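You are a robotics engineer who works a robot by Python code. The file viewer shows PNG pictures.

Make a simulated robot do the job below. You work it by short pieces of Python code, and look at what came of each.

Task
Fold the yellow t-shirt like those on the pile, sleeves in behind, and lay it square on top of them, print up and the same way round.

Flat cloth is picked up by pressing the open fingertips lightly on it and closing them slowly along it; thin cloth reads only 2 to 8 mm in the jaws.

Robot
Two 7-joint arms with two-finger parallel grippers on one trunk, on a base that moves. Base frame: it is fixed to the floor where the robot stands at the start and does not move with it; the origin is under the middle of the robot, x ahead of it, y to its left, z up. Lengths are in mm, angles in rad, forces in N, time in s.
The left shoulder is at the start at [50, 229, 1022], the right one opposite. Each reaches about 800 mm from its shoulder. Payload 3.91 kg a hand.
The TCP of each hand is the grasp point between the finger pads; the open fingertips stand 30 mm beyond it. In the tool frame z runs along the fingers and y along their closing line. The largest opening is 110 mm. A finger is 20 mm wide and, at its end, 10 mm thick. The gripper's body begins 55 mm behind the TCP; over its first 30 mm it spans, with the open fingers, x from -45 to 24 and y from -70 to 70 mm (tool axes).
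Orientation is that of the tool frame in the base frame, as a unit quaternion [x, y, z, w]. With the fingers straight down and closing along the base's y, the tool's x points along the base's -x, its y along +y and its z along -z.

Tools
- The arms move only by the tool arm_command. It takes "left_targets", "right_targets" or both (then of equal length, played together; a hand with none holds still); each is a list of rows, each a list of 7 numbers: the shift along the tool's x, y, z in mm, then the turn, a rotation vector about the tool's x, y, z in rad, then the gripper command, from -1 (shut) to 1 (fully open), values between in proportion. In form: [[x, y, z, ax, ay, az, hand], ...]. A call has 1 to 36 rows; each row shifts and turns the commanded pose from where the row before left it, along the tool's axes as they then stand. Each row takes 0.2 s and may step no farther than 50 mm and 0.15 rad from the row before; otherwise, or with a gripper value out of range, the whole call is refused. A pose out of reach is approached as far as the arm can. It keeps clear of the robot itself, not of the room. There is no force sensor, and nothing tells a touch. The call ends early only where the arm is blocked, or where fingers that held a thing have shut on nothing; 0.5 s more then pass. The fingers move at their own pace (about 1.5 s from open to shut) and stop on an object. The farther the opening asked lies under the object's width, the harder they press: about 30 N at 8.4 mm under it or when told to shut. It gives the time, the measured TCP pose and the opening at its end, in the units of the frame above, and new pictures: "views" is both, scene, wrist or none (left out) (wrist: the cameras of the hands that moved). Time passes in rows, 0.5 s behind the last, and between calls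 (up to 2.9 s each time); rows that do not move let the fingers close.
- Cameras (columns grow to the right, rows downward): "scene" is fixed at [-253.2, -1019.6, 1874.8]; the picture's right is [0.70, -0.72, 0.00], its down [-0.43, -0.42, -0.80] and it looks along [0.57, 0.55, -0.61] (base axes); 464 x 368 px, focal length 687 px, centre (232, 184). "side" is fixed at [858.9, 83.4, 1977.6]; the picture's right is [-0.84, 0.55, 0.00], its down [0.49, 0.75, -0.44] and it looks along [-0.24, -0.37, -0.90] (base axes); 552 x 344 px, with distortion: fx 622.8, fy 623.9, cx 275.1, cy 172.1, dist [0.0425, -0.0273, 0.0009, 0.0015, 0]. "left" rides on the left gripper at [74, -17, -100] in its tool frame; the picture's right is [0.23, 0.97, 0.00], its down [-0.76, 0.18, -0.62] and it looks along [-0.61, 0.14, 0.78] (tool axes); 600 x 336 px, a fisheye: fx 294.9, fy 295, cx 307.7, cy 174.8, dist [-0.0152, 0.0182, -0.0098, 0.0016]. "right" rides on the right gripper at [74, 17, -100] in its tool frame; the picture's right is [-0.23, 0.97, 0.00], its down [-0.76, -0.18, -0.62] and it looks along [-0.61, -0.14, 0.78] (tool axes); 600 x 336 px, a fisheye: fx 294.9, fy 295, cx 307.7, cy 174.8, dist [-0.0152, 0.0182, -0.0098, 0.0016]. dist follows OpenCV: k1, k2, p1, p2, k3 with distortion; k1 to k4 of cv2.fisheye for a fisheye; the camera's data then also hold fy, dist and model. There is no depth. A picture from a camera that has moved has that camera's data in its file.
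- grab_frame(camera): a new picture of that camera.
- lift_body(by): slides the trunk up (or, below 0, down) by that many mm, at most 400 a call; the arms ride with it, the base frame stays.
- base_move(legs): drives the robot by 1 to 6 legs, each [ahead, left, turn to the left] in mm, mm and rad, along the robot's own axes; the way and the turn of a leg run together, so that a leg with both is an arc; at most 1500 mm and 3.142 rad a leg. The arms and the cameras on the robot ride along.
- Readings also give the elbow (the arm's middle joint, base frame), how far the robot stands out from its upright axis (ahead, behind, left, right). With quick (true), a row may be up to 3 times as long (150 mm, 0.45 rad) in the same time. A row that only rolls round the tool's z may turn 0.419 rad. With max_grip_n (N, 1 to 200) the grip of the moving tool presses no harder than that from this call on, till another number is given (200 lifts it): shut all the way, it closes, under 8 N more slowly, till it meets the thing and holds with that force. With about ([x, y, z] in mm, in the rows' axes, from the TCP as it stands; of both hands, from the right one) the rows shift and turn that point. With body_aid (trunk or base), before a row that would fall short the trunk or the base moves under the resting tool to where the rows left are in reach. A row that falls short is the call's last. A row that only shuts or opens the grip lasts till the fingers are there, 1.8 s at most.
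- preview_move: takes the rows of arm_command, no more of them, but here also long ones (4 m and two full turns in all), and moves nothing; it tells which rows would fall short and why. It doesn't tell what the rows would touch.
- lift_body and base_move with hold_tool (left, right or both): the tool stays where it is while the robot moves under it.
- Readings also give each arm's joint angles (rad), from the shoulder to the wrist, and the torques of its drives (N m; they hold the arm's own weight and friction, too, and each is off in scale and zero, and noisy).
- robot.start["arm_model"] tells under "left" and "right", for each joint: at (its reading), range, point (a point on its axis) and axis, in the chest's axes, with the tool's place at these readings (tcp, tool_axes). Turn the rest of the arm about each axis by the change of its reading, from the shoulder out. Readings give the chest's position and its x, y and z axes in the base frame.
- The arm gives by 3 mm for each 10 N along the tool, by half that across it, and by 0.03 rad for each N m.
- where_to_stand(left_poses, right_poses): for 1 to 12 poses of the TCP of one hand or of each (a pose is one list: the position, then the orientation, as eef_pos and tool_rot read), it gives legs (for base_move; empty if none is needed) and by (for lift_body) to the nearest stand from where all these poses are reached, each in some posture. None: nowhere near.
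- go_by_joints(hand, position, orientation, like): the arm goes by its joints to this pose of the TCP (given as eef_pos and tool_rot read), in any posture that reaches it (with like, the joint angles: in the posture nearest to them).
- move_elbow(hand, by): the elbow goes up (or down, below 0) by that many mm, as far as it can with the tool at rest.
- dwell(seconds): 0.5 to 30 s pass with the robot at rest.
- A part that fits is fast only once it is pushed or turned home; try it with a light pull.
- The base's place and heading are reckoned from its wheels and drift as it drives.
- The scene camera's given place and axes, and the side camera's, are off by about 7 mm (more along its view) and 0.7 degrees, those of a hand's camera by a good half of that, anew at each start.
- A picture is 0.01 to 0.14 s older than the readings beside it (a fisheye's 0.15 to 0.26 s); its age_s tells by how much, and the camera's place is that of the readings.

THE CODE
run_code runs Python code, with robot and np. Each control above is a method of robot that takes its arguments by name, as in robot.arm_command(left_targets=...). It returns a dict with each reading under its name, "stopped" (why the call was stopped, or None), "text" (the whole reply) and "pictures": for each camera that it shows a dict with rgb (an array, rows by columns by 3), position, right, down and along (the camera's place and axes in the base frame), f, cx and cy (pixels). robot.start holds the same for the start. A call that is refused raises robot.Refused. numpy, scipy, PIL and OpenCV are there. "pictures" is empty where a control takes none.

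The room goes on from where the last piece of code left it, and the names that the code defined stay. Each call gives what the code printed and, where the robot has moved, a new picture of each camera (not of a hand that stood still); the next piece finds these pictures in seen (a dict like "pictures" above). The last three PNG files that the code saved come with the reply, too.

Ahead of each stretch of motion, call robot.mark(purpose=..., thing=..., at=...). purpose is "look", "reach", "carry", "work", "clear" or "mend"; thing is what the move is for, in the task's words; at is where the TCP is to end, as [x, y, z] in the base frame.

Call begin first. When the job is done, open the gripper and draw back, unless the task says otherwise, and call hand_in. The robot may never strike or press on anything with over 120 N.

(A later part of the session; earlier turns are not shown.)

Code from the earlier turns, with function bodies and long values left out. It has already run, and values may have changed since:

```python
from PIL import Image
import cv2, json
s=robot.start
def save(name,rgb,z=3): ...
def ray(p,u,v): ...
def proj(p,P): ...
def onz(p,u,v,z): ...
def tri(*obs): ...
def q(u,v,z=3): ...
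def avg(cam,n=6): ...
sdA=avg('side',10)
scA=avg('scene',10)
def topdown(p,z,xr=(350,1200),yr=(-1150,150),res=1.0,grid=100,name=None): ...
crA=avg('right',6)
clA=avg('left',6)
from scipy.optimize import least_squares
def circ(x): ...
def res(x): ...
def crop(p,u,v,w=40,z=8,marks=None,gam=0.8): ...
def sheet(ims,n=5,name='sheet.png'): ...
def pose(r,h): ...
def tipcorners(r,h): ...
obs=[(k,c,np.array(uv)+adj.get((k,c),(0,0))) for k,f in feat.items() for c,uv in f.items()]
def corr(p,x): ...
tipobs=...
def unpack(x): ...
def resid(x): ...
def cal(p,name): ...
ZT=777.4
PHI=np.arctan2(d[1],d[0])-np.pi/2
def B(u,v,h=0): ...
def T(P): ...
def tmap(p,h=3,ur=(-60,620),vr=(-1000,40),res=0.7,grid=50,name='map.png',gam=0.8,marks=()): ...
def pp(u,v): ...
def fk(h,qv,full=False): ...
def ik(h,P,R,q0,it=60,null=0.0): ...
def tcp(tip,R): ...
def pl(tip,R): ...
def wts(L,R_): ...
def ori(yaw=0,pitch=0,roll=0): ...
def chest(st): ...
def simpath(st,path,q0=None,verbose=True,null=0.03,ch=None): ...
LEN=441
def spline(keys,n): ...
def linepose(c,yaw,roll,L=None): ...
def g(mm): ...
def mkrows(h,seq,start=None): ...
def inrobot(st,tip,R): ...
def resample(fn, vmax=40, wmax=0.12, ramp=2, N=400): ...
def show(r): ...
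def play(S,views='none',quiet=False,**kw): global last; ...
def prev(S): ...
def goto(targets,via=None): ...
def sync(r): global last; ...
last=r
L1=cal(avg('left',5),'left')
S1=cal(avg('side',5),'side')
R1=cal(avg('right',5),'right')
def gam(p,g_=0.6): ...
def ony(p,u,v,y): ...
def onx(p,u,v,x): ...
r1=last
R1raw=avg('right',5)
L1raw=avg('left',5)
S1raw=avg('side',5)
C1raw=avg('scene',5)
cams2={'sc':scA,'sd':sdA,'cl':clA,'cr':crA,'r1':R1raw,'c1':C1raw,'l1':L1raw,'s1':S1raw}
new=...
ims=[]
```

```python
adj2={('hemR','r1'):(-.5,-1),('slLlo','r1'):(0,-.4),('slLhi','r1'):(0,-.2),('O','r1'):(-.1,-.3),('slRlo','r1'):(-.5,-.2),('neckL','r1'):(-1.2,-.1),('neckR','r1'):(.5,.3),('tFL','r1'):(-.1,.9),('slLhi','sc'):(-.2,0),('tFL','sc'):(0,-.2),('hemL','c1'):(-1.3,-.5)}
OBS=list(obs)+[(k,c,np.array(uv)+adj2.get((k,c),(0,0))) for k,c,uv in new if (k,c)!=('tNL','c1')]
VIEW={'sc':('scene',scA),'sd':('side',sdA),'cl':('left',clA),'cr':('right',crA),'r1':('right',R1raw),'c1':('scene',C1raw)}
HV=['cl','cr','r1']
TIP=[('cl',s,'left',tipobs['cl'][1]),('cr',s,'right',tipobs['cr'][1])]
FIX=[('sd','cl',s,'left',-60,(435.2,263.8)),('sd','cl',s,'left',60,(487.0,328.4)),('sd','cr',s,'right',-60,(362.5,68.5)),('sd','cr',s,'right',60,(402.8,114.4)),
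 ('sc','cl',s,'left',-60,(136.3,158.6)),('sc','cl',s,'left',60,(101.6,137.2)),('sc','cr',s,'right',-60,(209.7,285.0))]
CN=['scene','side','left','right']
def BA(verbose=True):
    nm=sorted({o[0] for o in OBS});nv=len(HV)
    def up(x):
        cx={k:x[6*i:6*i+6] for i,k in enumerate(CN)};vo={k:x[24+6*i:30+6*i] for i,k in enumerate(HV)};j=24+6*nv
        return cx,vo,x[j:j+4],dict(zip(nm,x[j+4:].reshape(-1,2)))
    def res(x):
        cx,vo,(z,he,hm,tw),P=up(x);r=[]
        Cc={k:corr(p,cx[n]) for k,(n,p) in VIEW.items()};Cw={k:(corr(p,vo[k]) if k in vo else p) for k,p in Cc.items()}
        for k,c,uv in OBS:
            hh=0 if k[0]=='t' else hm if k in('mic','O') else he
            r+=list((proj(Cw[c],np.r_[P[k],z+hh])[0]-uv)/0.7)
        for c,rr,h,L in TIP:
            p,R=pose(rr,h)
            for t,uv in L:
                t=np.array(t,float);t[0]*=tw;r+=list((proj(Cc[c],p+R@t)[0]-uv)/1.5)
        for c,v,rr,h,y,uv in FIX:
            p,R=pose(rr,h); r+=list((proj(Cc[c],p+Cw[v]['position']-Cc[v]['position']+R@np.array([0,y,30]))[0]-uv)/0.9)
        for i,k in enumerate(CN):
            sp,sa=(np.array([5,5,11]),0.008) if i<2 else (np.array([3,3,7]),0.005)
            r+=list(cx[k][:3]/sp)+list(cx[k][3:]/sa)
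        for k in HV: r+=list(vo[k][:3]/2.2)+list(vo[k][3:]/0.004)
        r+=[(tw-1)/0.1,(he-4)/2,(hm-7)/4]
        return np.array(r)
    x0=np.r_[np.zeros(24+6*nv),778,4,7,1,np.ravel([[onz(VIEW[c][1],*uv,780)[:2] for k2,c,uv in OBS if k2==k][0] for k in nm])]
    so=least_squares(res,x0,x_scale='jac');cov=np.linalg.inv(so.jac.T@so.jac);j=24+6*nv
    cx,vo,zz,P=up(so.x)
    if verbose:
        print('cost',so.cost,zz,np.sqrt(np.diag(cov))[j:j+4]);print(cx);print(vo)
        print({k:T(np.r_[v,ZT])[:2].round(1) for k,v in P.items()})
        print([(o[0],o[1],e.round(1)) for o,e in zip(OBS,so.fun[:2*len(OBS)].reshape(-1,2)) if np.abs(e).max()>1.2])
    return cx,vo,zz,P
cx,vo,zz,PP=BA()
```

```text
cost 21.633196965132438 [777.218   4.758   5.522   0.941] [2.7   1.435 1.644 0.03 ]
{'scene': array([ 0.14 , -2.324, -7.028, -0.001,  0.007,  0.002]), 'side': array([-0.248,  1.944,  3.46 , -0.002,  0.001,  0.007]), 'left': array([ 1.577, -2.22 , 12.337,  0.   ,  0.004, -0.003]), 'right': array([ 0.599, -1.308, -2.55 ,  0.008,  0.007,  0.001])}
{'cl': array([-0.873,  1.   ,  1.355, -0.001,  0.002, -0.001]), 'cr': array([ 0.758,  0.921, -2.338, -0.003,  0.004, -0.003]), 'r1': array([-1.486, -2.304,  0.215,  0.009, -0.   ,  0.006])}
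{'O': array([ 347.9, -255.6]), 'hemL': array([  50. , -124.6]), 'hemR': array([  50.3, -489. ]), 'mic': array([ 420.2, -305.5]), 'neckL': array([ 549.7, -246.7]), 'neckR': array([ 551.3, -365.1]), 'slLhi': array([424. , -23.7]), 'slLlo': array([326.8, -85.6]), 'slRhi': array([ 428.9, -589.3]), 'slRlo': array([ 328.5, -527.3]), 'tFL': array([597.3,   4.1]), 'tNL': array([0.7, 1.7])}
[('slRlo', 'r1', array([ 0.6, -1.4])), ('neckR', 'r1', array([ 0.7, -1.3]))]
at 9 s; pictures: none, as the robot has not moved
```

```python
CX=cx
R1=corr(cal(R1raw,'right'),vo['r1']);S1=cal(S1raw,'side');L1=cal(L1raw,'left')
def rp(u,v): return (u+.5)/10-.5+25,(v+.5)/10-.5+175
for a,b in [((455,335),(1045,722)),((95,490),(820,145)),((610,745),(185,315)),((542,568),(605,535)),((1045,668),(318,918)),((655,387),(912,858)),((998,575),(515,972))]:
    X,e=tri((R1,*rp(*a)),(S1,*pp(*b)));print(T(X).round(),e)
PL,PR=10,27
def linepose(c,yaw,roll,L=None):
    L=L or LEN
    d=np.array([np.cos(np.radians(yaw)),np.sin(np.radians(yaw)),0]);c=np.array(c,float)
    return {'left':(c-d*L/2,ori(yaw+180,PL,-roll)),'right':(c+d*L/2,ori(yaw,PR,roll))}
ST1=(-190,-385,8,1022)
keys=[(284.5,-402,120,0,0),(284.5,-402,2,0,0),(284,-375,110,0,0),(275,-340,240,-8,3),(225,-320,360,-32,10),(130,-305,385,-65,20),(20,-296,375,-90,25),(140,-296,255,-90,22),(270,-296,135,-90,12),(400,-296,15,-90,0)]
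q0={h:last[h+'_joint angles'] for h in('left','right')}
simpath(ST1,[linepose(k[:3],k[3],k[4]) for k in spline(keys,19)],q0,verbose=1);
```

```text
[ 271. -645.   59.] [1.5, 1.5]
[ 282. -852.   65.] [2.1, 2.1]
[ 463. -845.   70.] [1.8, 1.8]
[ 368. -742.   63.] [2.4, 2.4]
[ 464. -646.   63.] [1.9, 1.9]
[ 313. -619.   56.] [1.3, 1.3]
[ 419. -616.   58.] [1.6, 1.6]
l [  64 -402  120] e0/0.00 x383 q[ 2.5 -0.1 -2.1  1.9 -0.4  1.   1.2] el[  12 -162  494] | r [ 505 -402  120] e0/0.00 x557 q[ 1.8  0.2 -1.8  1.  -1.7  1.3 -2.2] el[ 195 -617  308] | 
l [  64 -402   32] e0/0.00 x372 q[ 2.4 -0.2 -2.2  2.  -0.6  0.8  1.2] el[  50 -193  458] | r [ 505 -402   32] e0/0.00 x553 q[ 1.7  0.2 -1.8  1.  -1.8  1.1 -2.1] el[ 201 -619  266] | 
l [  64 -402    2] e0/0.00 x373 q[ 2.3 -0.2 -2.2  2.  -0.6  0.7  1.3] el[  65 -201  439] | r [ 505 -402    2] e0/0.00 x554 q[ 1.6  0.2 -1.8  1.  -1.8  1.1 -2.1] el[ 202 -617  251] | 
l [  64 -392   41] e0/0.00 x366 q[ 2.4 -0.1 -2.1  2.  -0.6  0.9  1.3] el[  56 -169  454] | r [ 505 -392   41] e0/0.00 x556 q[ 1.7  0.2 -1.8  1.  -1.8  1.2 -2.2] el[ 201 -611  268] | 
l [  64 -375  110] e0/0.00 x363 q[ 2.4  0.1 -2.   2.  -0.6  1.1  1.3] el[  34 -122  475] | r [ 504 -375  110] e0/0.00 x566 q[ 1.8  0.2 -1.7  0.9 -1.7  1.3 -2.2] el[ 197 -592  299] | 
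l [  61 -347  174] e0/0.00 x364 q[ 2.5  0.2 -1.9  2.  -0.6  1.3  1.2] el[ 11 -73 483] | r [ 502 -366  174] e0/0.00 x580 q[ 1.9  0.1 -1.7  0.8 -1.7  1.4 -2.3] el[ 188 -566  328] | 
l [  57 -309  240] e0/0.00 x374 q[ 2.5  0.4 -1.8  2.  -0.5  1.5  1.1] el[-12 -24 478] | r [ 493 -371  240] e0/0.00 x598 q[ 1.9 -0.  -1.7  0.5 -1.6  1.5 -2.3] el[ 172 -531  356] | 
l [  47 -261  310] e0/0.00 x397 q[ 2.5  0.6 -1.7  1.9 -0.5  1.7  0.9] el[-35  16 467] | r [ 466 -397  310] e0/0.00 x609 q[ 2.1 -0.2 -1.7  0.3 -1.6  1.7 -2.3] el[ 148 -499  385] | 
l [  38 -203  360] e1/0.01 x423 q[ 2.5  0.7 -1.6  1.7 -0.4  2.   0.6] el[-48  45 450] | r [ 412 -437  360] e0/0.00 x603 q[ 2.2 -0.1 -1.7  0.5 -1.6  2.  -2.1] el[ 136 -524  418] | 
l [  36 -147  378] e18/0.09 x440 q[ 2.8  0.7 -2.1  1.7 -0.4  2.  -0. ] el[-109   44  477] | r [ 328 -477  378] e6/0.03 x572 q[ 2.5 -0.  -2.3  0.9 -1.   2.  -1.8] el[  85 -560  484] | 
l [  37 -105  385] e36/0.15 x455 q[ 2.9  0.6 -2.4  1.6 -0.4  2.  -0.6] el[-131   20  500] | r [ 223 -505  385] e14/0.07 x526 q[ 2.8 -0.  -2.5  1.2 -0.6  2.  -1.5] el[  11 -575  530] | 
l [ 28 -81 382] e55/0.17 x449 q[ 2.9  0.6 -2.5  1.6 -0.4  2.  -0.9] el[-129   17  502] | r [  97 -517  382] e41/0.15 x461 q[ 2.9  0.2 -2.4  1.6 -0.4  2.  -1. ] el[ -30 -628  544] | 
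l [ 20 -76 375] e58/0.16 x435 q[ 2.9  0.6 -2.5  1.7 -0.5  2.  -1.1] el[-130   20  500] | r [  20 -516  375] e38/0.20 x422 q[ 2.9  0.4 -2.1  1.7 -0.2  2.  -0.5] el[ -27 -685  533] | 
l [ 64 -76 328] e13/0.07 x432 q[ 2.9  0.6 -2.5  1.7 -0.6  2.  -1.1] el[-117   17  500] | r [  64 -516  328] e15/0.08 x410 q[ 2.8  0.4 -2.2  1.8 -0.3  2.  -0.5] el[   6 -683  522] | 
l [140 -76 255] e0/0.00 x448 q[ 2.6  0.5 -2.4  1.6 -0.7  1.9 -1.1] el[-49  18 474] | r [ 140 -516  255] e0/0.00 x420 q[ 2.6  0.4 -2.2  1.8 -0.6  1.9 -0.6] el[  66 -673  492] | 
l [204 -76 195] e0/0.00 x471 q[ 2.4  0.5 -2.4  1.5 -0.8  1.7 -1.1] el[  1  14 442] | r [ 204 -516  195] e0/0.00 x440 q[ 2.4  0.3 -2.3  1.7 -0.8  1.8 -0.6] el[ 108 -662  460] | 
l [270 -76 135] e0/0.00 x499 q[ 2.2  0.5 -2.3  1.4 -1.   1.6 -1.1] el[ 44   4 404] | r [ 270 -516  135] e0/0.00 x467 q[ 2.2  0.3 -2.3  1.5 -1.   1.7 -0.6] el[ 143 -647  422] | 
l [335 -76  75] e0/0.00 x534 q[ 2.   0.4 -2.3  1.1 -1.1  1.5 -1.2] el[ 83 -14 356] | r [ 335 -516   75] e0/0.00 x502 q[ 2.1  0.3 -2.3  1.3 -1.1  1.6 -0.6] el[ 172 -629  376] | 
l [400 -76  15] e0/0.00 x574 q[ 1.8  0.3 -2.2  0.8 -1.2  1.4 -1.2] el[115 -45 298] | r [ 400 -516   15] e0/0.00 x543 q[ 1.9  0.2 -2.3  1.1 -1.3  1.5 -0.7] el[ 193 -606  319] |
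at 9 s; pictures: none, as the robot has not moved
```

```python
for y in (110,125,140,155,170):
    print(y,'knee: side',ony(S1,*q(1345,690),-y),ony(S1,*q(1565,948),y),' hand',ony(L1,*q(1188,66),-y),ony(L1,*q(795,72),y))
for y in (110,125,140,155,170):
    print(y,'ring2: side',ony(S1,*q(1545,520),-y),' hand',ony(L1,*q(1190,354),-y),ony(L1,*q(815,355),y),'hip',ony(L1,*q(820,535),y))
print('feet',onz(L1,*q(900,50),20).round(),onz(L1,*q(1080,48),20).round(),onz(L1,*q(920,197),20).round(),onz(S1,*q(1370,808),20).round(),onz(S1,*q(1500,730),20).round())
print('lamp',onz(L1,*q(1625,45),30).round(),onz(S1,*q(885,335),30).round())
Image.fromarray(gam(S1)[110:344,400:552]).resize((152*5,234*5),Image.BICUBIC).save('a.png')
```

```text
110 knee: side [ 291. -110.  724.] [260. 110. 658.]  hand [ 212. -110.  597.] [213. 110. 583.]
125 knee: side [ 247. -125.  627.] [-78. 125. -86.]  hand [ 191. -125.  534.] [190. 125. 514.]
140 knee: side [ 203. -140.  530.] [-417.  140. -829.]  hand [ 170. -140.  471.] [168. 140. 445.]
155 knee: side [ 159. -155.  433.] [ -755.   155. -1572.]  hand [ 149. -155.  408.] [146. 155. 376.]
170 knee: side [ 114. -170.  337.] [-1094.   170. -2316.]  hand [ 128. -170.  345.] [123. 170. 307.]
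110 ring2: side [ 156. -110.  845.]  hand [  61. -110.  667.] [ 63. 110. 660.] hip [-12. 110. 736.]
125 ring2: side [ 102. -125.  758.]  hand [  19. -125.  613.] [ 20. 125. 602.] hip [-66. 125. 688.]
140 ring2: side [  48. -140.  670.]  hand [ -22. -140.  559.] [-24. 140. 544.] hip [-120.  140.  641.]
155 ring2: side [  -7. -155.  583.]  hand [ -63. -155.  505.] [-67. 155. 486.] hip [-175.  155.  593.]
170 ring2: side [ -61. -170.  496.]  hand [-104. -170.  451.] [-111.  170.  428.] hip [-229.  170.  545.]
feet [ 47. 102.  20.] [  41. -114.   20.] [-161.   95.   20.] [  37. -101.   20.] [-139.  -90.   20.]
lamp [ 138. -880.   30.] [ 136. -877.   30.]
at 9 s; pictures: a.png
```

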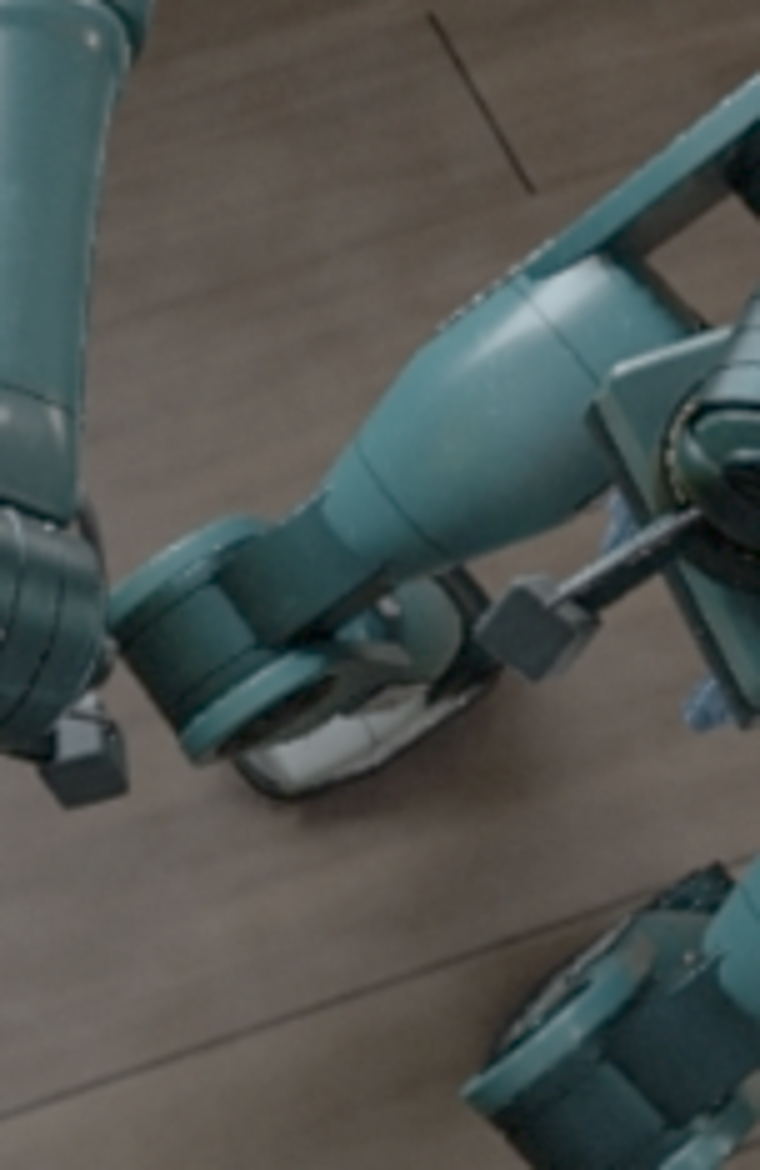

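```python
def leg_to(u,v,hd):
    c=np.array(last['chest position'][:2]);ax=np.array(last['chest axes'])[0];th0=np.arctan2(ax[1],ax[0])
    d=B(u,v)[:2]-c;dt=PHI+np.radians(hd)-th0;a=-(th0+dt/2)
    w=np.array([[np.cos(a),-np.sin(a)],[np.sin(a),np.cos(a)]])@d/np.sinc(dt/2/np.pi)
    return [float(w[0]),float(w[1]),float(dt)]
PL,PR=10,22
keys=[(284.5,-402,2,0,0),(284,-375,110,0,0)]
w,qs=simpath((-172,-380,5,1022),[linepose(k[:3],k[3],k[4]) for k in keys],q0,verbose=1)
keys=[(284,-375,290,0,0),(240,-330,370,-28,5),(140,-305,385,-62,15),(35,-296,372,-90,20),(155,-296,255,-90,18),(283,-296,135,-90,10),(410,-296,15,-90,0)]
w,qs=simpath((-172,-380,5,1202),[linepose(k[:3],k[3],k[4]) for k in spline(keys,13)],qs,verbose=1)
lg=leg_to(-172,-380,5);print(lg)
if w<8:
    robot.mark(purpose='reach',thing='yellow t-shirt',at=[float(x) for x in B(459,-420,218)])
    r=robot.base_move(legs=[lg]);print(r['text']);sync(r);show(r);print(T(r['chest position']))
```

```text
l [  64 -402    2] e0/0.00 x354 q[ 2.4 -0.2 -2.2  2.  -0.5  0.6  1.3] el[  74 -220  456] | r [ 505 -402    2] e0/0.00 x564 q[ 1.6  0.2 -1.8  0.9 -1.7  1.2 -2.2] el[ 208 -608  250] | 
l [  64 -375  110] e0/0.00 x343 q[ 2.6  0.  -2.1  2.1 -0.5  1.   1.2] el[  38 -136  497] | r [ 504 -375  110] e0/0.00 x576 q[ 1.8  0.1 -1.7  0.8 -1.6  1.3 -2.3] el[ 203 -580  300] | 
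l [  64 -375  290] e0/0.00 x343 q[ 2.5  0.1 -2.   2.1 -0.5  1.   1.3] el[  45 -130  672] | r [ 504 -375  290] e0/0.00 x576 q[ 1.8  0.1 -1.7  0.8 -1.6  1.3 -2.3] el[ 203 -580  480] | 
l [  53 -299  341] e0/0.00 x310 q[ 2.5  0.4 -2.   2.2 -0.6  1.2  1.1] el[ 19 -28 662] | r [ 482 -400  341] e0/0.00 x568 q[ 1.9  0.1 -1.7  0.9 -1.6  1.5 -2.1] el[ 195 -589  512] | 
l [  45 -226  370] e0/0.00 x292 q[ 2.5  0.7 -1.9  2.3 -0.6  1.5  0.8] el[-11  54 621] | r [ 435 -434  370] e0/0.00 x544 q[ 2.   0.2 -1.8  1.1 -1.6  1.7 -1.7] el[ 186 -615  539] | 
l [  39 -159  381] e0/0.00 x290 q[ 2.5  1.  -1.9  2.3 -0.7  1.7  0.4] el[-40 109 567] | r [ 351 -471  381] e0/0.00 x498 q[ 2.1  0.3 -1.8  1.4 -1.4  1.9 -1.3] el[ 172 -650  562] | 
l [  36 -110  385] e0/0.00 x300 q[ 2.4  1.1 -1.8  2.2 -0.7  1.9  0. ] el[-56 130 535] | r [ 244 -500  385] e0/0.00 x436 q[ 2.2  0.4 -1.8  1.7 -1.1  2.  -0.8] el[ 151 -686  585] | 
l [ 36 -82 381] e3/0.01 x302 q[ 2.4  1.1 -1.9  2.2 -0.8  2.  -0.3] el[-62 133 531] | r [ 114 -516  381] e0/0.00 x354 q[ 2.3  0.5 -1.8  2.  -0.8  1.9 -0.3] el[ 123 -720  604] | 
l [ 35 -76 372] e3/0.01 x295 q[ 2.4  1.1 -1.9  2.3 -0.8  2.  -0.5] el[-60 131 535] | r [  35 -516  372] e0/0.00 x302 q[ 2.3  0.5 -1.8  2.2 -0.6  1.7 -0. ] el[ 109 -731  614] | 
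l [ 80 -76 325] e0/0.00 x314 q[ 2.3  1.1 -2.   2.2 -1.   1.9 -0.6] el[-32 125 526] | r [  80 -516  325] e0/0.00 x316 q[ 2.2  0.5 -1.9  2.2 -0.8  1.7 -0.1] el[ 133 -727  586] | 
l [155 -76 255] e0/0.00 x367 q[ 2.   0.9 -2.   2.  -1.2  1.7 -0.7] el[ 20 104 509] | r [ 155 -516  255] e0/0.00 x363 q[ 2.   0.5 -2.   2.  -1.   1.7 -0.2] el[ 163 -715  542] | 
l [219 -76 195] e0/0.00 x418 q[ 1.9  0.8 -2.   1.8 -1.3  1.6 -0.8] el[ 59  81 485] | r [ 219 -516  195] e0/0.00 x411 q[ 1.9  0.4 -2.1  1.8 -1.2  1.6 -0.3] el[ 182 -698  507] | 
l [283 -76 135] e0/0.00 x470 q[ 1.7  0.7 -2.   1.5 -1.5  1.5 -0.9] el[ 93  53 452] | r [ 283 -516  135] e0/0.00 x462 q[ 1.7  0.4 -2.1  1.6 -1.4  1.5 -0.4] el[ 197 -676  467] | 
l [347 -76  75] e0/0.00 x527 q[ 1.5  0.5 -2.   1.2 -1.5  1.3 -1. ] el[122  15 410] | r [ 347 -516   75] e0/0.00 x518 q[ 1.6  0.3 -2.1  1.2 -1.5  1.4 -0.5] el[ 206 -646  420] | 
l [410 -76  15] e0/0.00 x586 q[ 1.4  0.3 -1.9  0.7 -1.5  1.2 -1.2] el[144 -48 355] | r [ 410 -516   15] e0/0.00 x577 q[ 1.4  0.1 -2.1  0.8 -1.6  1.3 -0.7] el[ 202 -598  361] | 
[330.65352244999434, -261.88685906174373, -0.18103265166266602]
time: 12.3
left_eef_pos: [586.1, -318.3, 997.6]
left_tool_rot: [0.967, -0.241, -0.085, -0.022]
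left_finger_gap: 50.1
left_joint angles: [2.628, 0.175, -2.094, 1.899, -0.431, 1.29, 0.85]
left_joint torques: [8.74, 2.33, 2.94, -4.98, 0.28, -0.18, 0.04]
left_elbow: [552.9, -58.1, 1284.9]
right_eef_pos: [898.6, -484.7, 995.5]
right_tool_rot: [0.239, 0.952, -0.045, 0.184]
right_finger_gap: 110.1
right_joint angles: [1.93, 0.204, -1.716, 1.012, -1.576, 1.527, -2.037]
right_joint torques: [14.95, 0.68, 4.95, -2.33, -0.37, -0.08, 0.07]
right_elbow: [585.0, -610.0, 1126.9]
trunk travel left (down, up): [-241.0, 262.0]
robot x, y, heading: [298.3, -282.3, -0.178]
stands out: [660.0, 300.0, 330.0, 340.0]
chest position: [299.2, -282.1, 1021.4]
chest axes: [[0.9845, -0.1756, 0.0002], [0.1756, 0.9845, -0.0003], [-0.0001, 0.0003, 1.0]]
left tip [ 101.2 -331.4  190.7] err [0. 0. 0.] 0.0 gap 50.1 q [ 2.63  0.18 -2.09  1.9  -0.43  1.29  0.85] tq [8.74, 2.33, 2.94, -4.98, 0.28, -0.18, 0.04] el [  5. -91. 508.]
right tip [ 462.6 -412.6  190.3] err [0. 0. 0.] 0.0 gap 110.1 q [ 1.93  0.2  -1.72  1.01 -1.58  1.53 -2.04] tq [14.95, 0.68, 4.95, -2.33, -0.37, -0.08, 0.07] el [ 183. -614.  350.]
t 12.3 stopped None chest [299.2, -282.1, 1021.4]
[-179.944 -373.777  244.   ]
at 12 s; pictures: scene, right, left, side
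```

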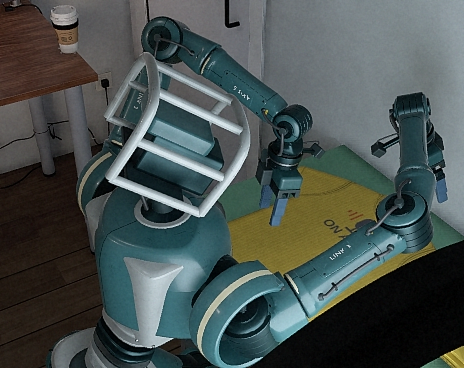

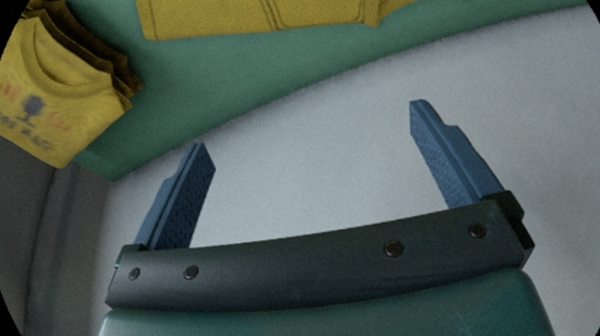

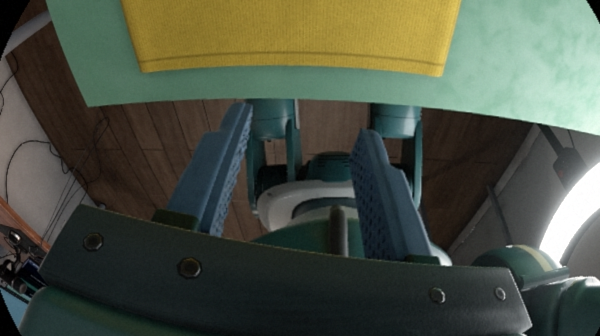

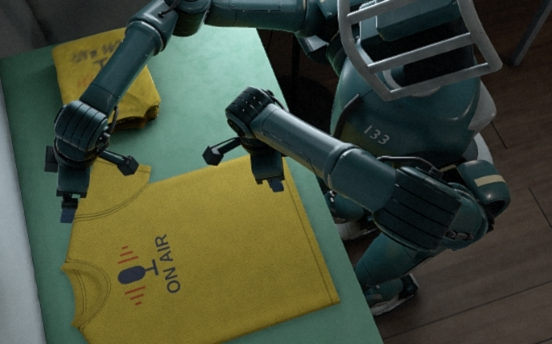

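```python
r2=last
R2raw=avg('right',4);L2raw=avg('left',4);S2raw=avg('side',6);C2raw=avg('scene',4)
KN=[T(np.r_[v,ZT])[:2] for v in PP.values()]
a=tmap(cal(L2raw,'left'),4,ur=(-50,200),vr=(-620,40),res=0.5,name=None,marks=KN)
b=tmap(cal(R2raw,'right'),4,ur=(380,630),vr=(-920,-260),res=0.5,name=None,marks=KN)
Image.fromarray(np.vstack([b,a])).save('m1.png')
ims=[]
for cam,n in ((S2raw,'side'),(C2raw,'scene')):
  for h in('left','right'):
    Tt=proj(cal(cam,n),tipcorners(r2,h))
    for k in(0,4):
        c=Tt[k:k+4].mean(0); print(n,h,c); ims.append(crop(cam,c[0],c[1],marks=Tt[k:k+4]))
sheet(ims,4)
save('l.png',gam(L2raw,0.8),3)
```

```text
side left [283.127 190.893]
side left [279.616 160.84 ]
side right [ 74.017 164.657]
side right [ 70.811 226.706]
scene left [258.771 205.63 ]
scene left [268.873 223.349]
scene right [435.671 197.297]
scene right [407.45  165.962]
at 12 s; pictures: m1.png, sheet.png, l.png
```

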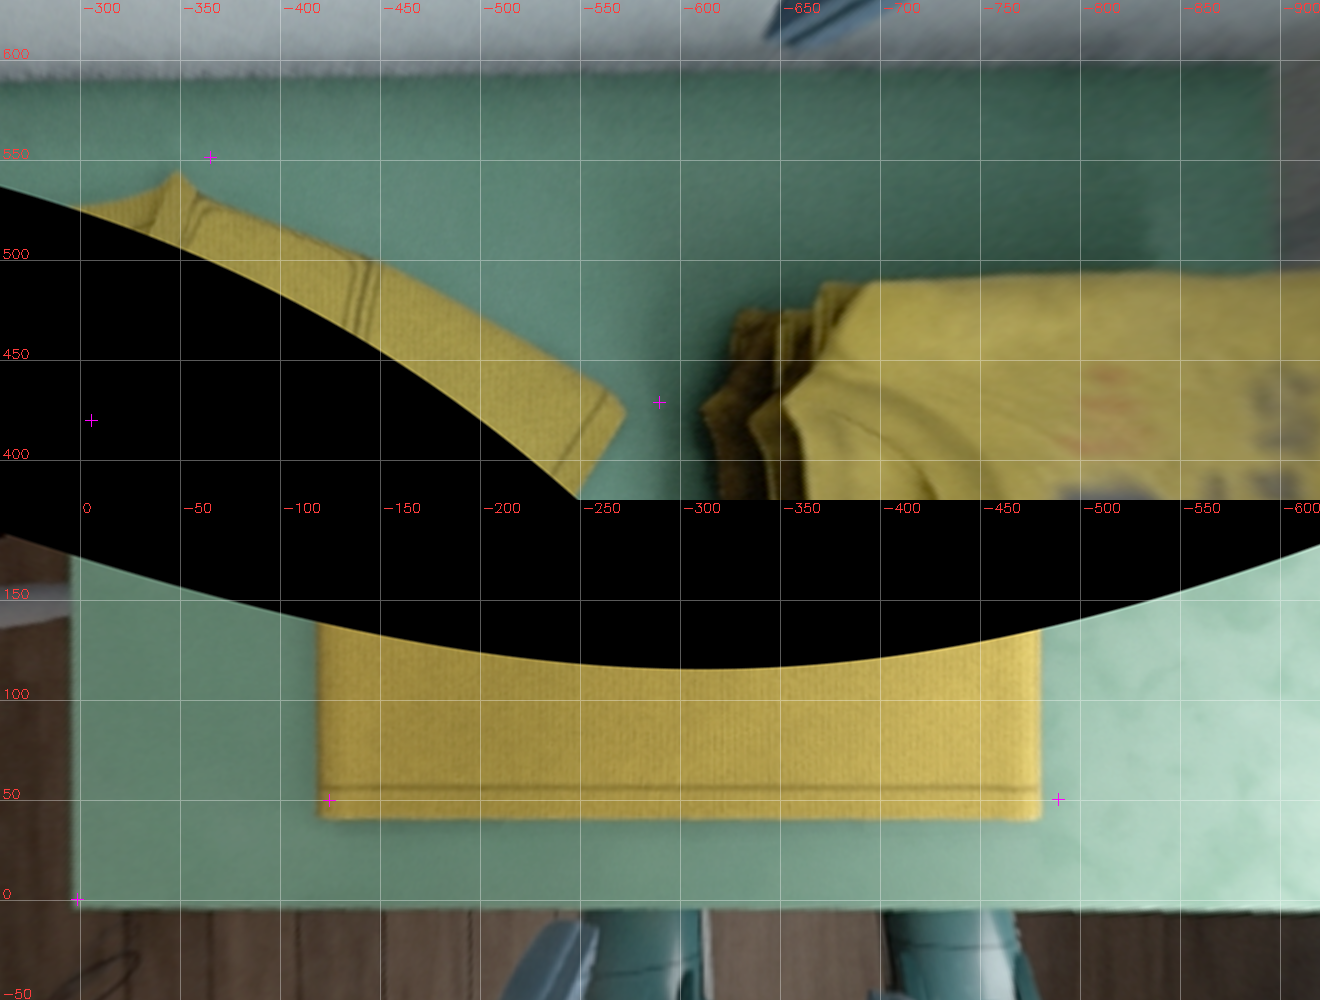

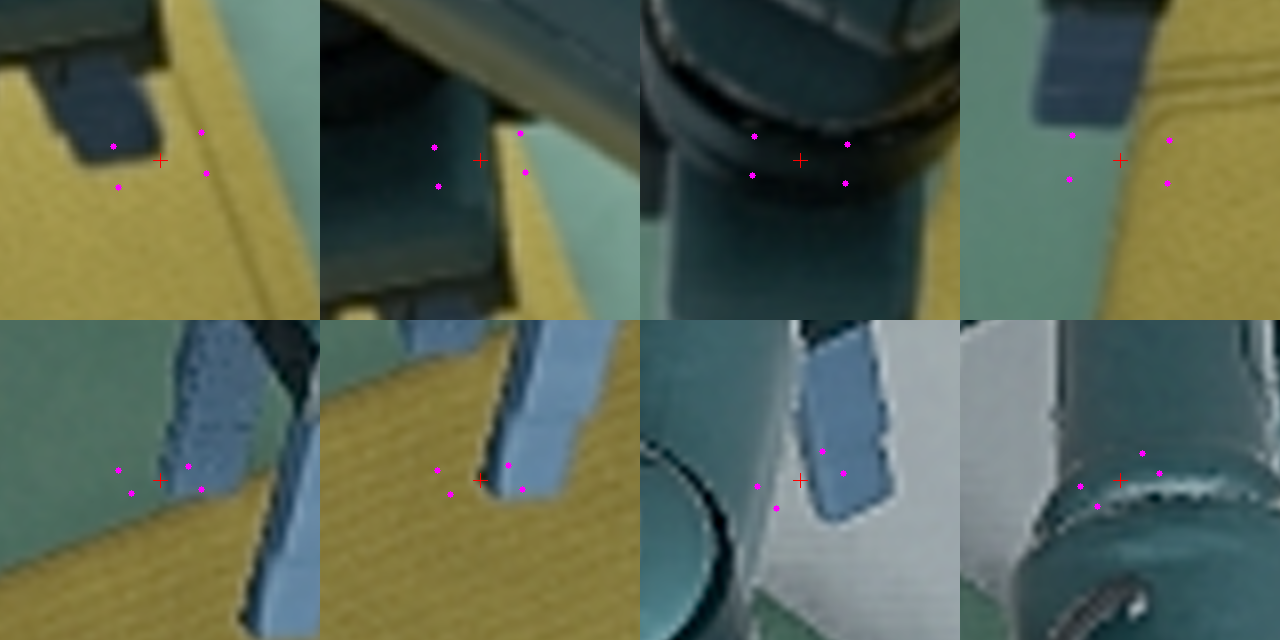

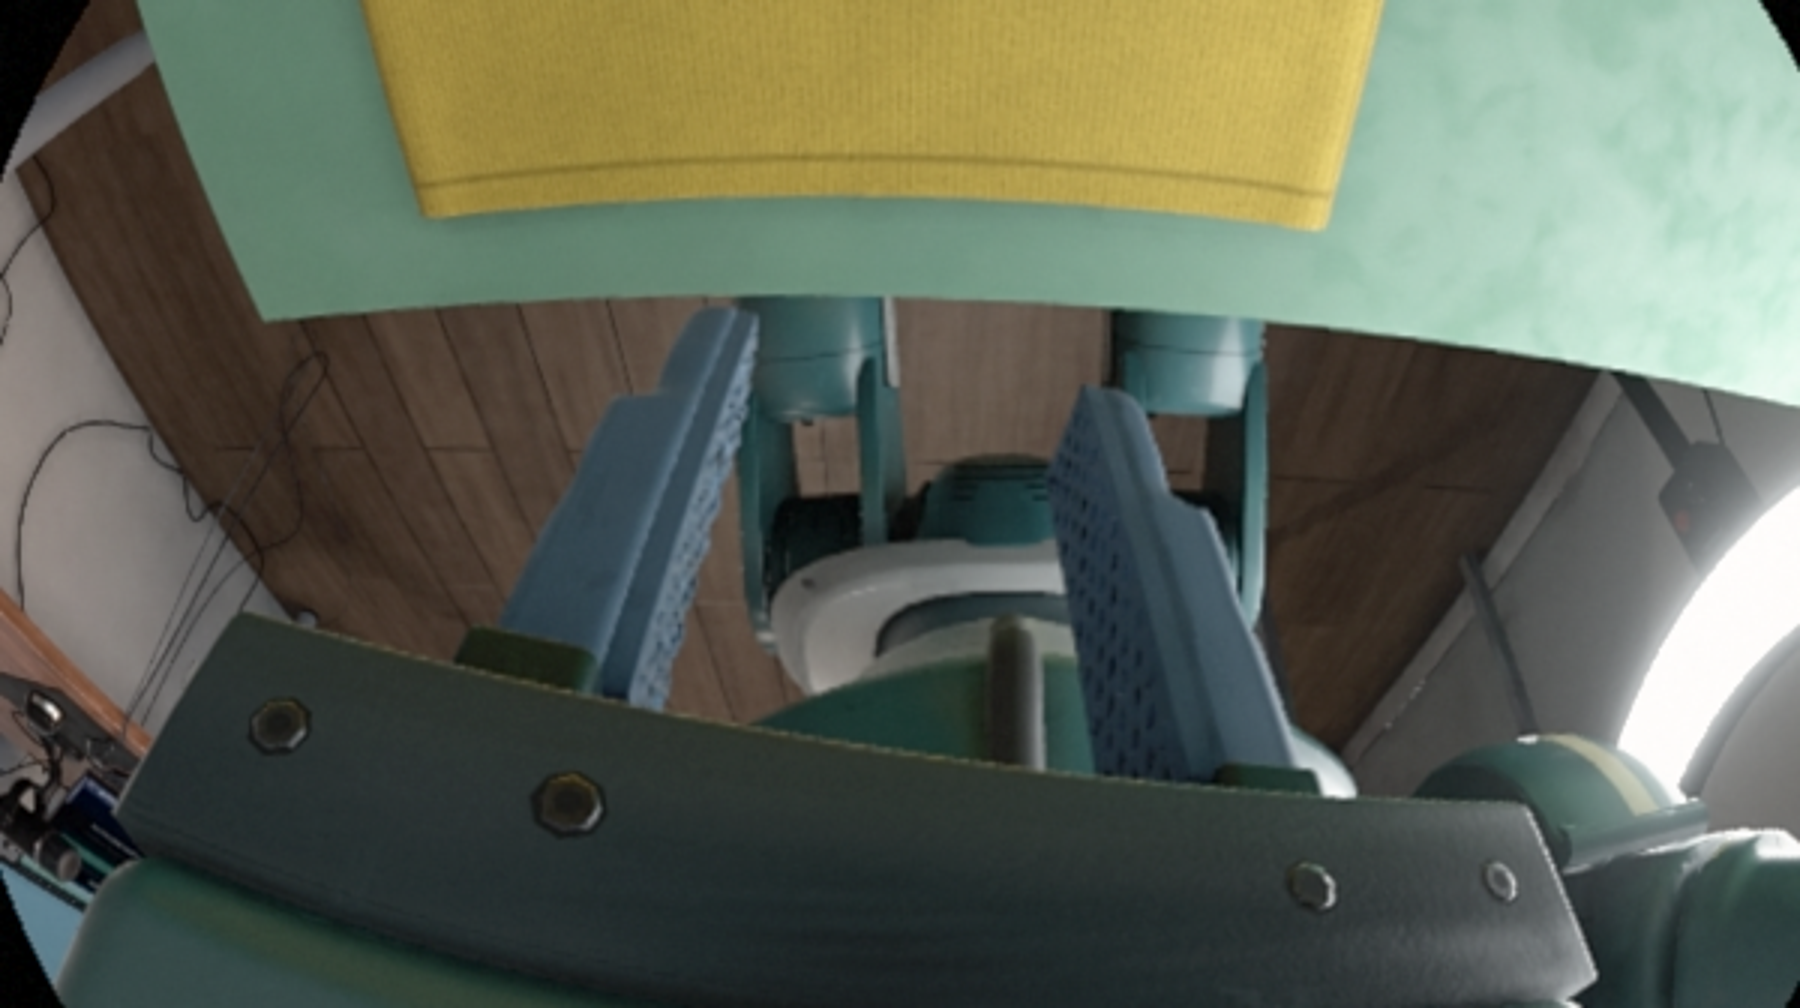

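```python
OFF={'left':np.array([-7.,7,0]),'right':np.array([-5.,15,0])}
REF={'left':np.array([64.,-402]),'right':np.array([505.,-402])};TH=0.006
def told(h,tip):
    tip=np.array(tip,float);d=tip[:2]-REF[h]
    return tip+OFF[h]+np.array([-TH*d[1],TH*d[0],0])
def tgt(h,tip,R,gg): return (tcp(told(h,tip),R),R,gg)
LEN=447;VF=-404.5;UC=285.5
def line(c,yaw,roll,gg,L=None):
    return {h:tgt(h,t,R,gg) for h,(t,R) in linepose(c,yaw,roll,L).items()}
t0=line((UC,VF,35),0,0,g(50))
S=resample(goto(t0),30,0.1);print(len(S),prev(S))
full=[t0,line((UC,VF,0),0,0,g(50))]
print(prev(full))
robot.mark(purpose='reach',thing='yellow t-shirt',at=[float(x) for x in t0['right'][0]])
r=play(S);r3=r
L3raw=avg('left',3);R3raw=avg('right',3);S3raw=avg('side',4)
Image.fromarray(np.vstack([gam(L3raw,.8),gam(R3raw,.8)])).resize((1200,1344),Image.BICUBIC).save('a.png')
save('side.png',gam(S3raw,.8),3)
```

```text
8 every row is in reach
every row is in reach
left tip [  55.2 -397.6   34.7] err [ 0.2  0.  -0.3] 0.004 gap 50.1 q [ 2.49 -0.2  -2.18  2.04 -0.44  0.72  1.2 ] tq [8.6, 4.49, 2.5, -3.43, 0.32, -0.21, -0.05] el [  47. -203.  476.]
right tip [ 504.3 -390.2   34.6] err [ 0.4 -0.7 -0.3] 0.004 gap 49.5 q [ 1.65  0.13 -1.77  0.86 -1.68  1.22 -2.27] tq [16.22, 0.95, 5.1, -1.45, -0.22, -0.17, 0.05] el [ 201. -591.  264.]
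t 14.4 stopped None chest [299.7, -282.8, 1020.6]
at 14 s; pictures: scene, right, left, side, a.png, side.png
```

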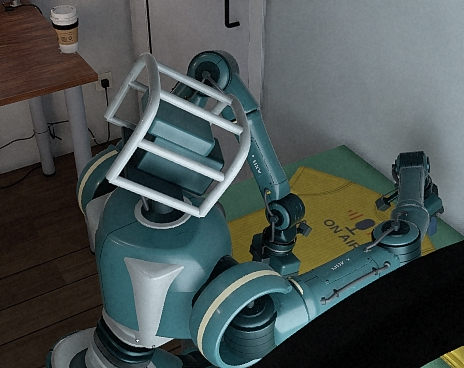

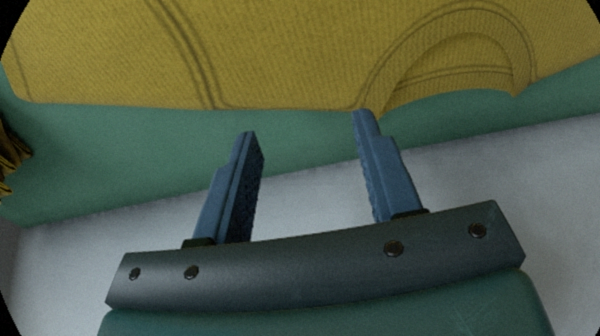

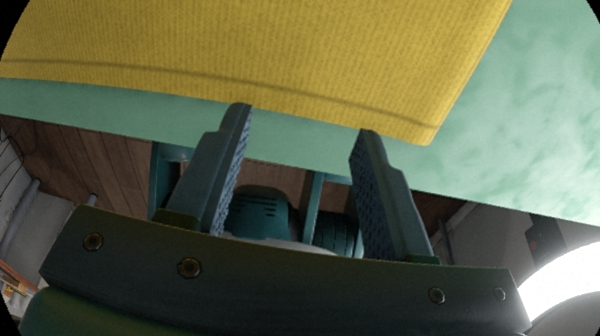

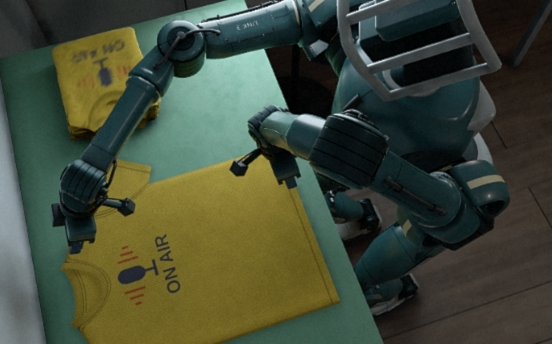

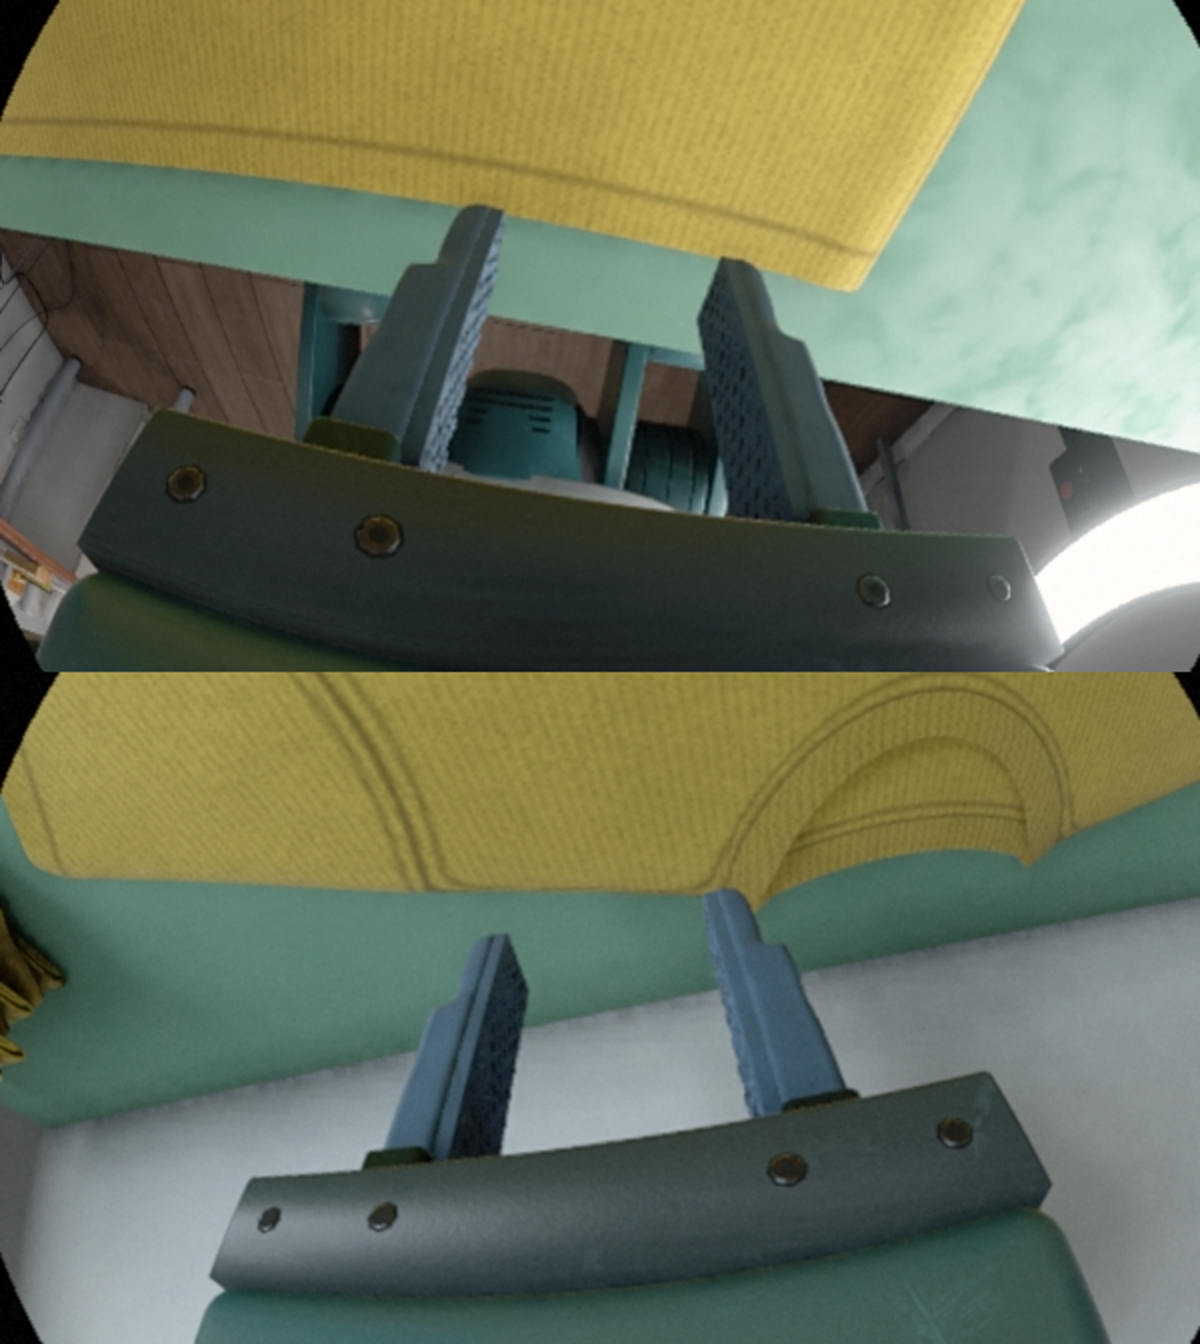

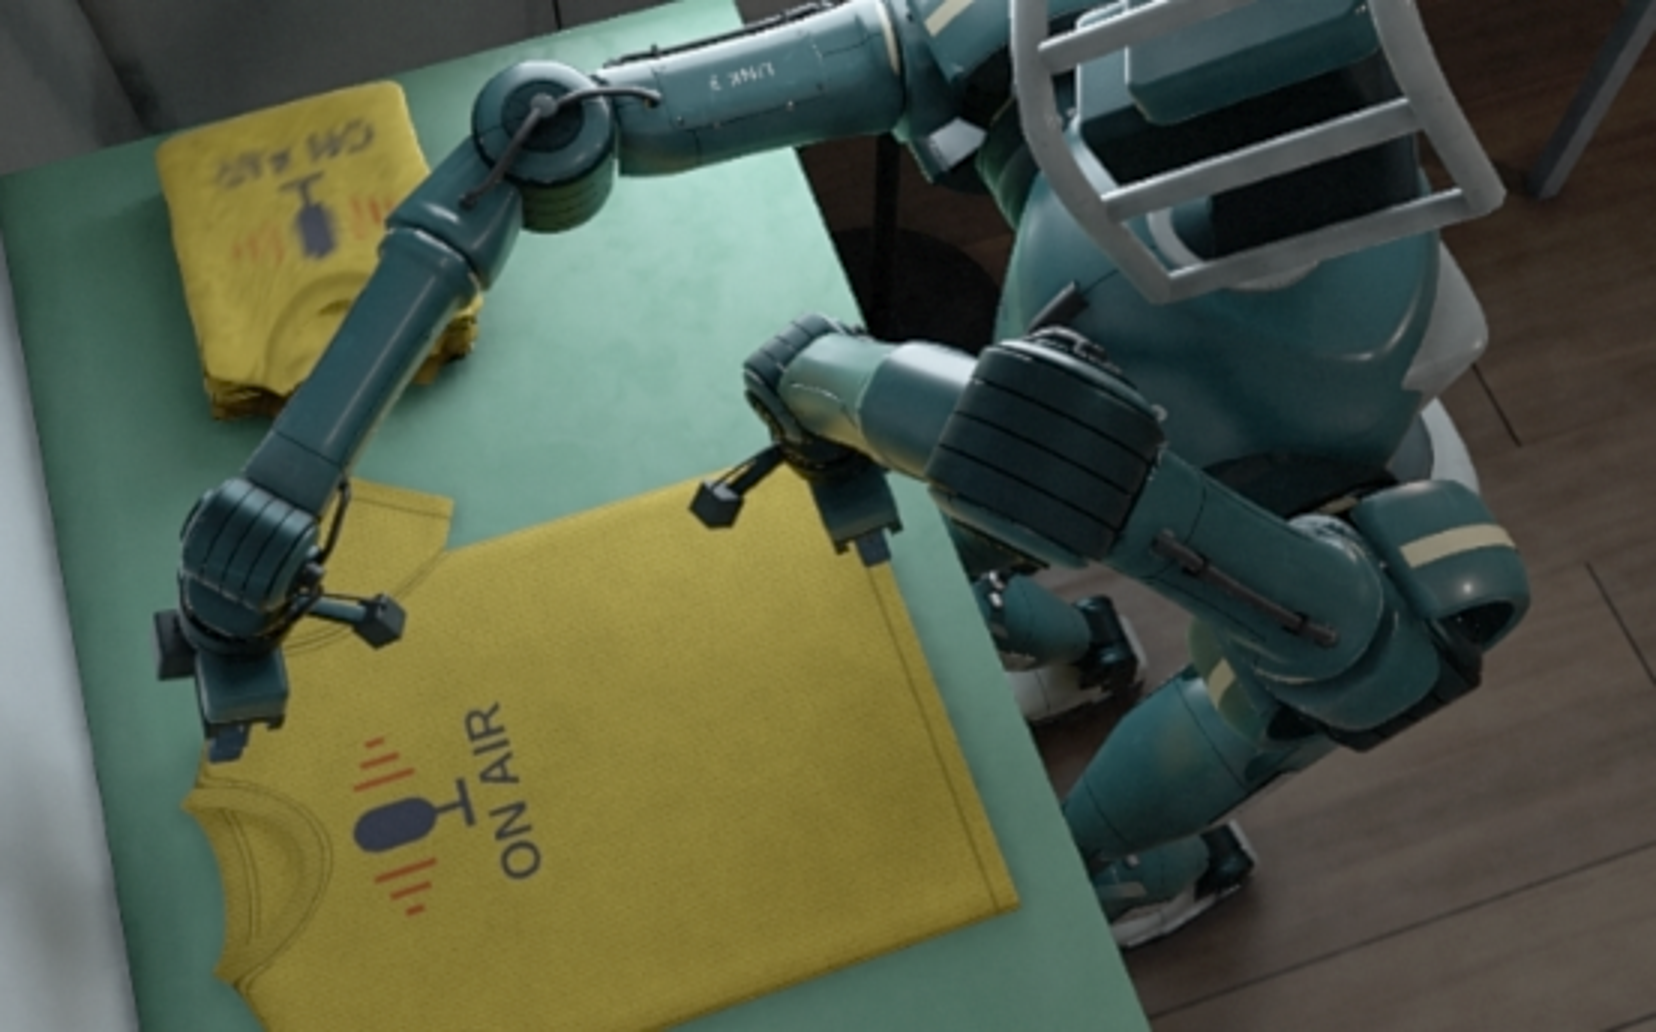

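```python
L3=cal(L3raw,'left');R3=cal(R3raw,'right');L2=cal(L2raw,'left');R2=cal(R2raw,'right')
def q2(u,v): return q(u,v,2)
for nm,X in dict(hemR=tri((L2,*q(1328,232)),(L3,*q2(857,294))),
  hemRst=tri((L2,*q(1333,194)),(L3,*q2(874,259))),
  neckR=tri((R2,380.3,28),(R3,*q2(757,912-672))),
  armhole=tri((R2,279,31.5),(R3,*q2(428,890-672))),
  sleeve=tri((R2,145,40),(R3,*q2(38,868-672))),
  tcorner=tri((R2,112,181),(R3,*q2(48,1127-672)))).items(): print(nm,T(X[0]).round(1),X[1])
a=tmap(L3,4,ur=(-20,150),vr=(-560,-260),res=0.25,grid=25,name=None,marks=[T(x) for x in tipcorners(r3,'left')])
b=tmap(R3,4,ur=(440,610),vr=(-530,-230),res=0.25,grid=25,name=None,marks=[T(x) for x in tipcorners(r3,'right')])
Image.fromarray(np.vstack([b,a])).save('m1.png')
```

```text
hemR [  40.4 -482.5    4.2] [0.4, 0.4]
hemRst [  59.2 -477.     9.6] [0.2, 0.2]
neckR [ 558.9 -341.4  -10.8] [0.2, 0.2]
armhole [ 509.1 -448.5   -7.5] [0.7, 0.7]
sleeve [ 428.3 -580.1   -3. ] [0.3, 0.3]
tcorner [ 606.1 -906.9   -4.2] [3.2, 3.2]
at 14 s; pictures: m1.png
```

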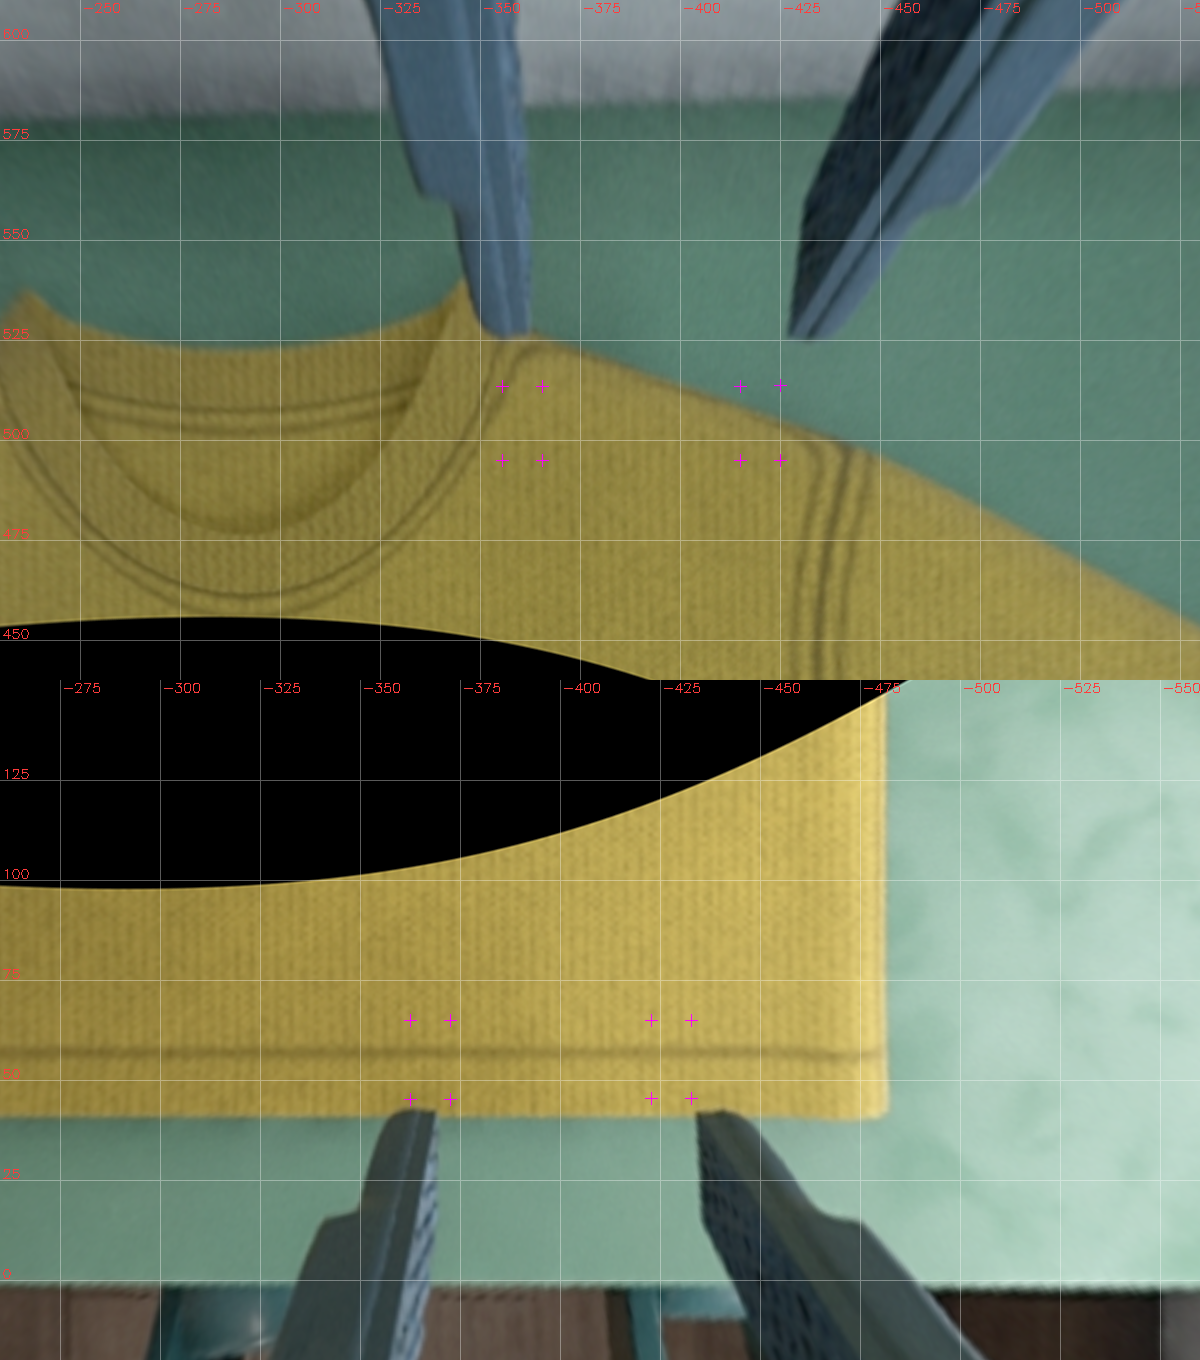

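```python
b=tmap(R3,-5,ur=(400,620),vr=(-610,-200),res=0.3,grid=25,name=None,marks=[T(x) for x in tipcorners(r3,'right')])
a=tmap(cal(sdA,'side'),5,ur=(400,620),vr=(-610,-200),res=0.3,grid=25,name=None)
Image.fromarray(np.vstack([b,a])).save('m1.png')
```

```text
at 14 s; pictures: m1.png
```

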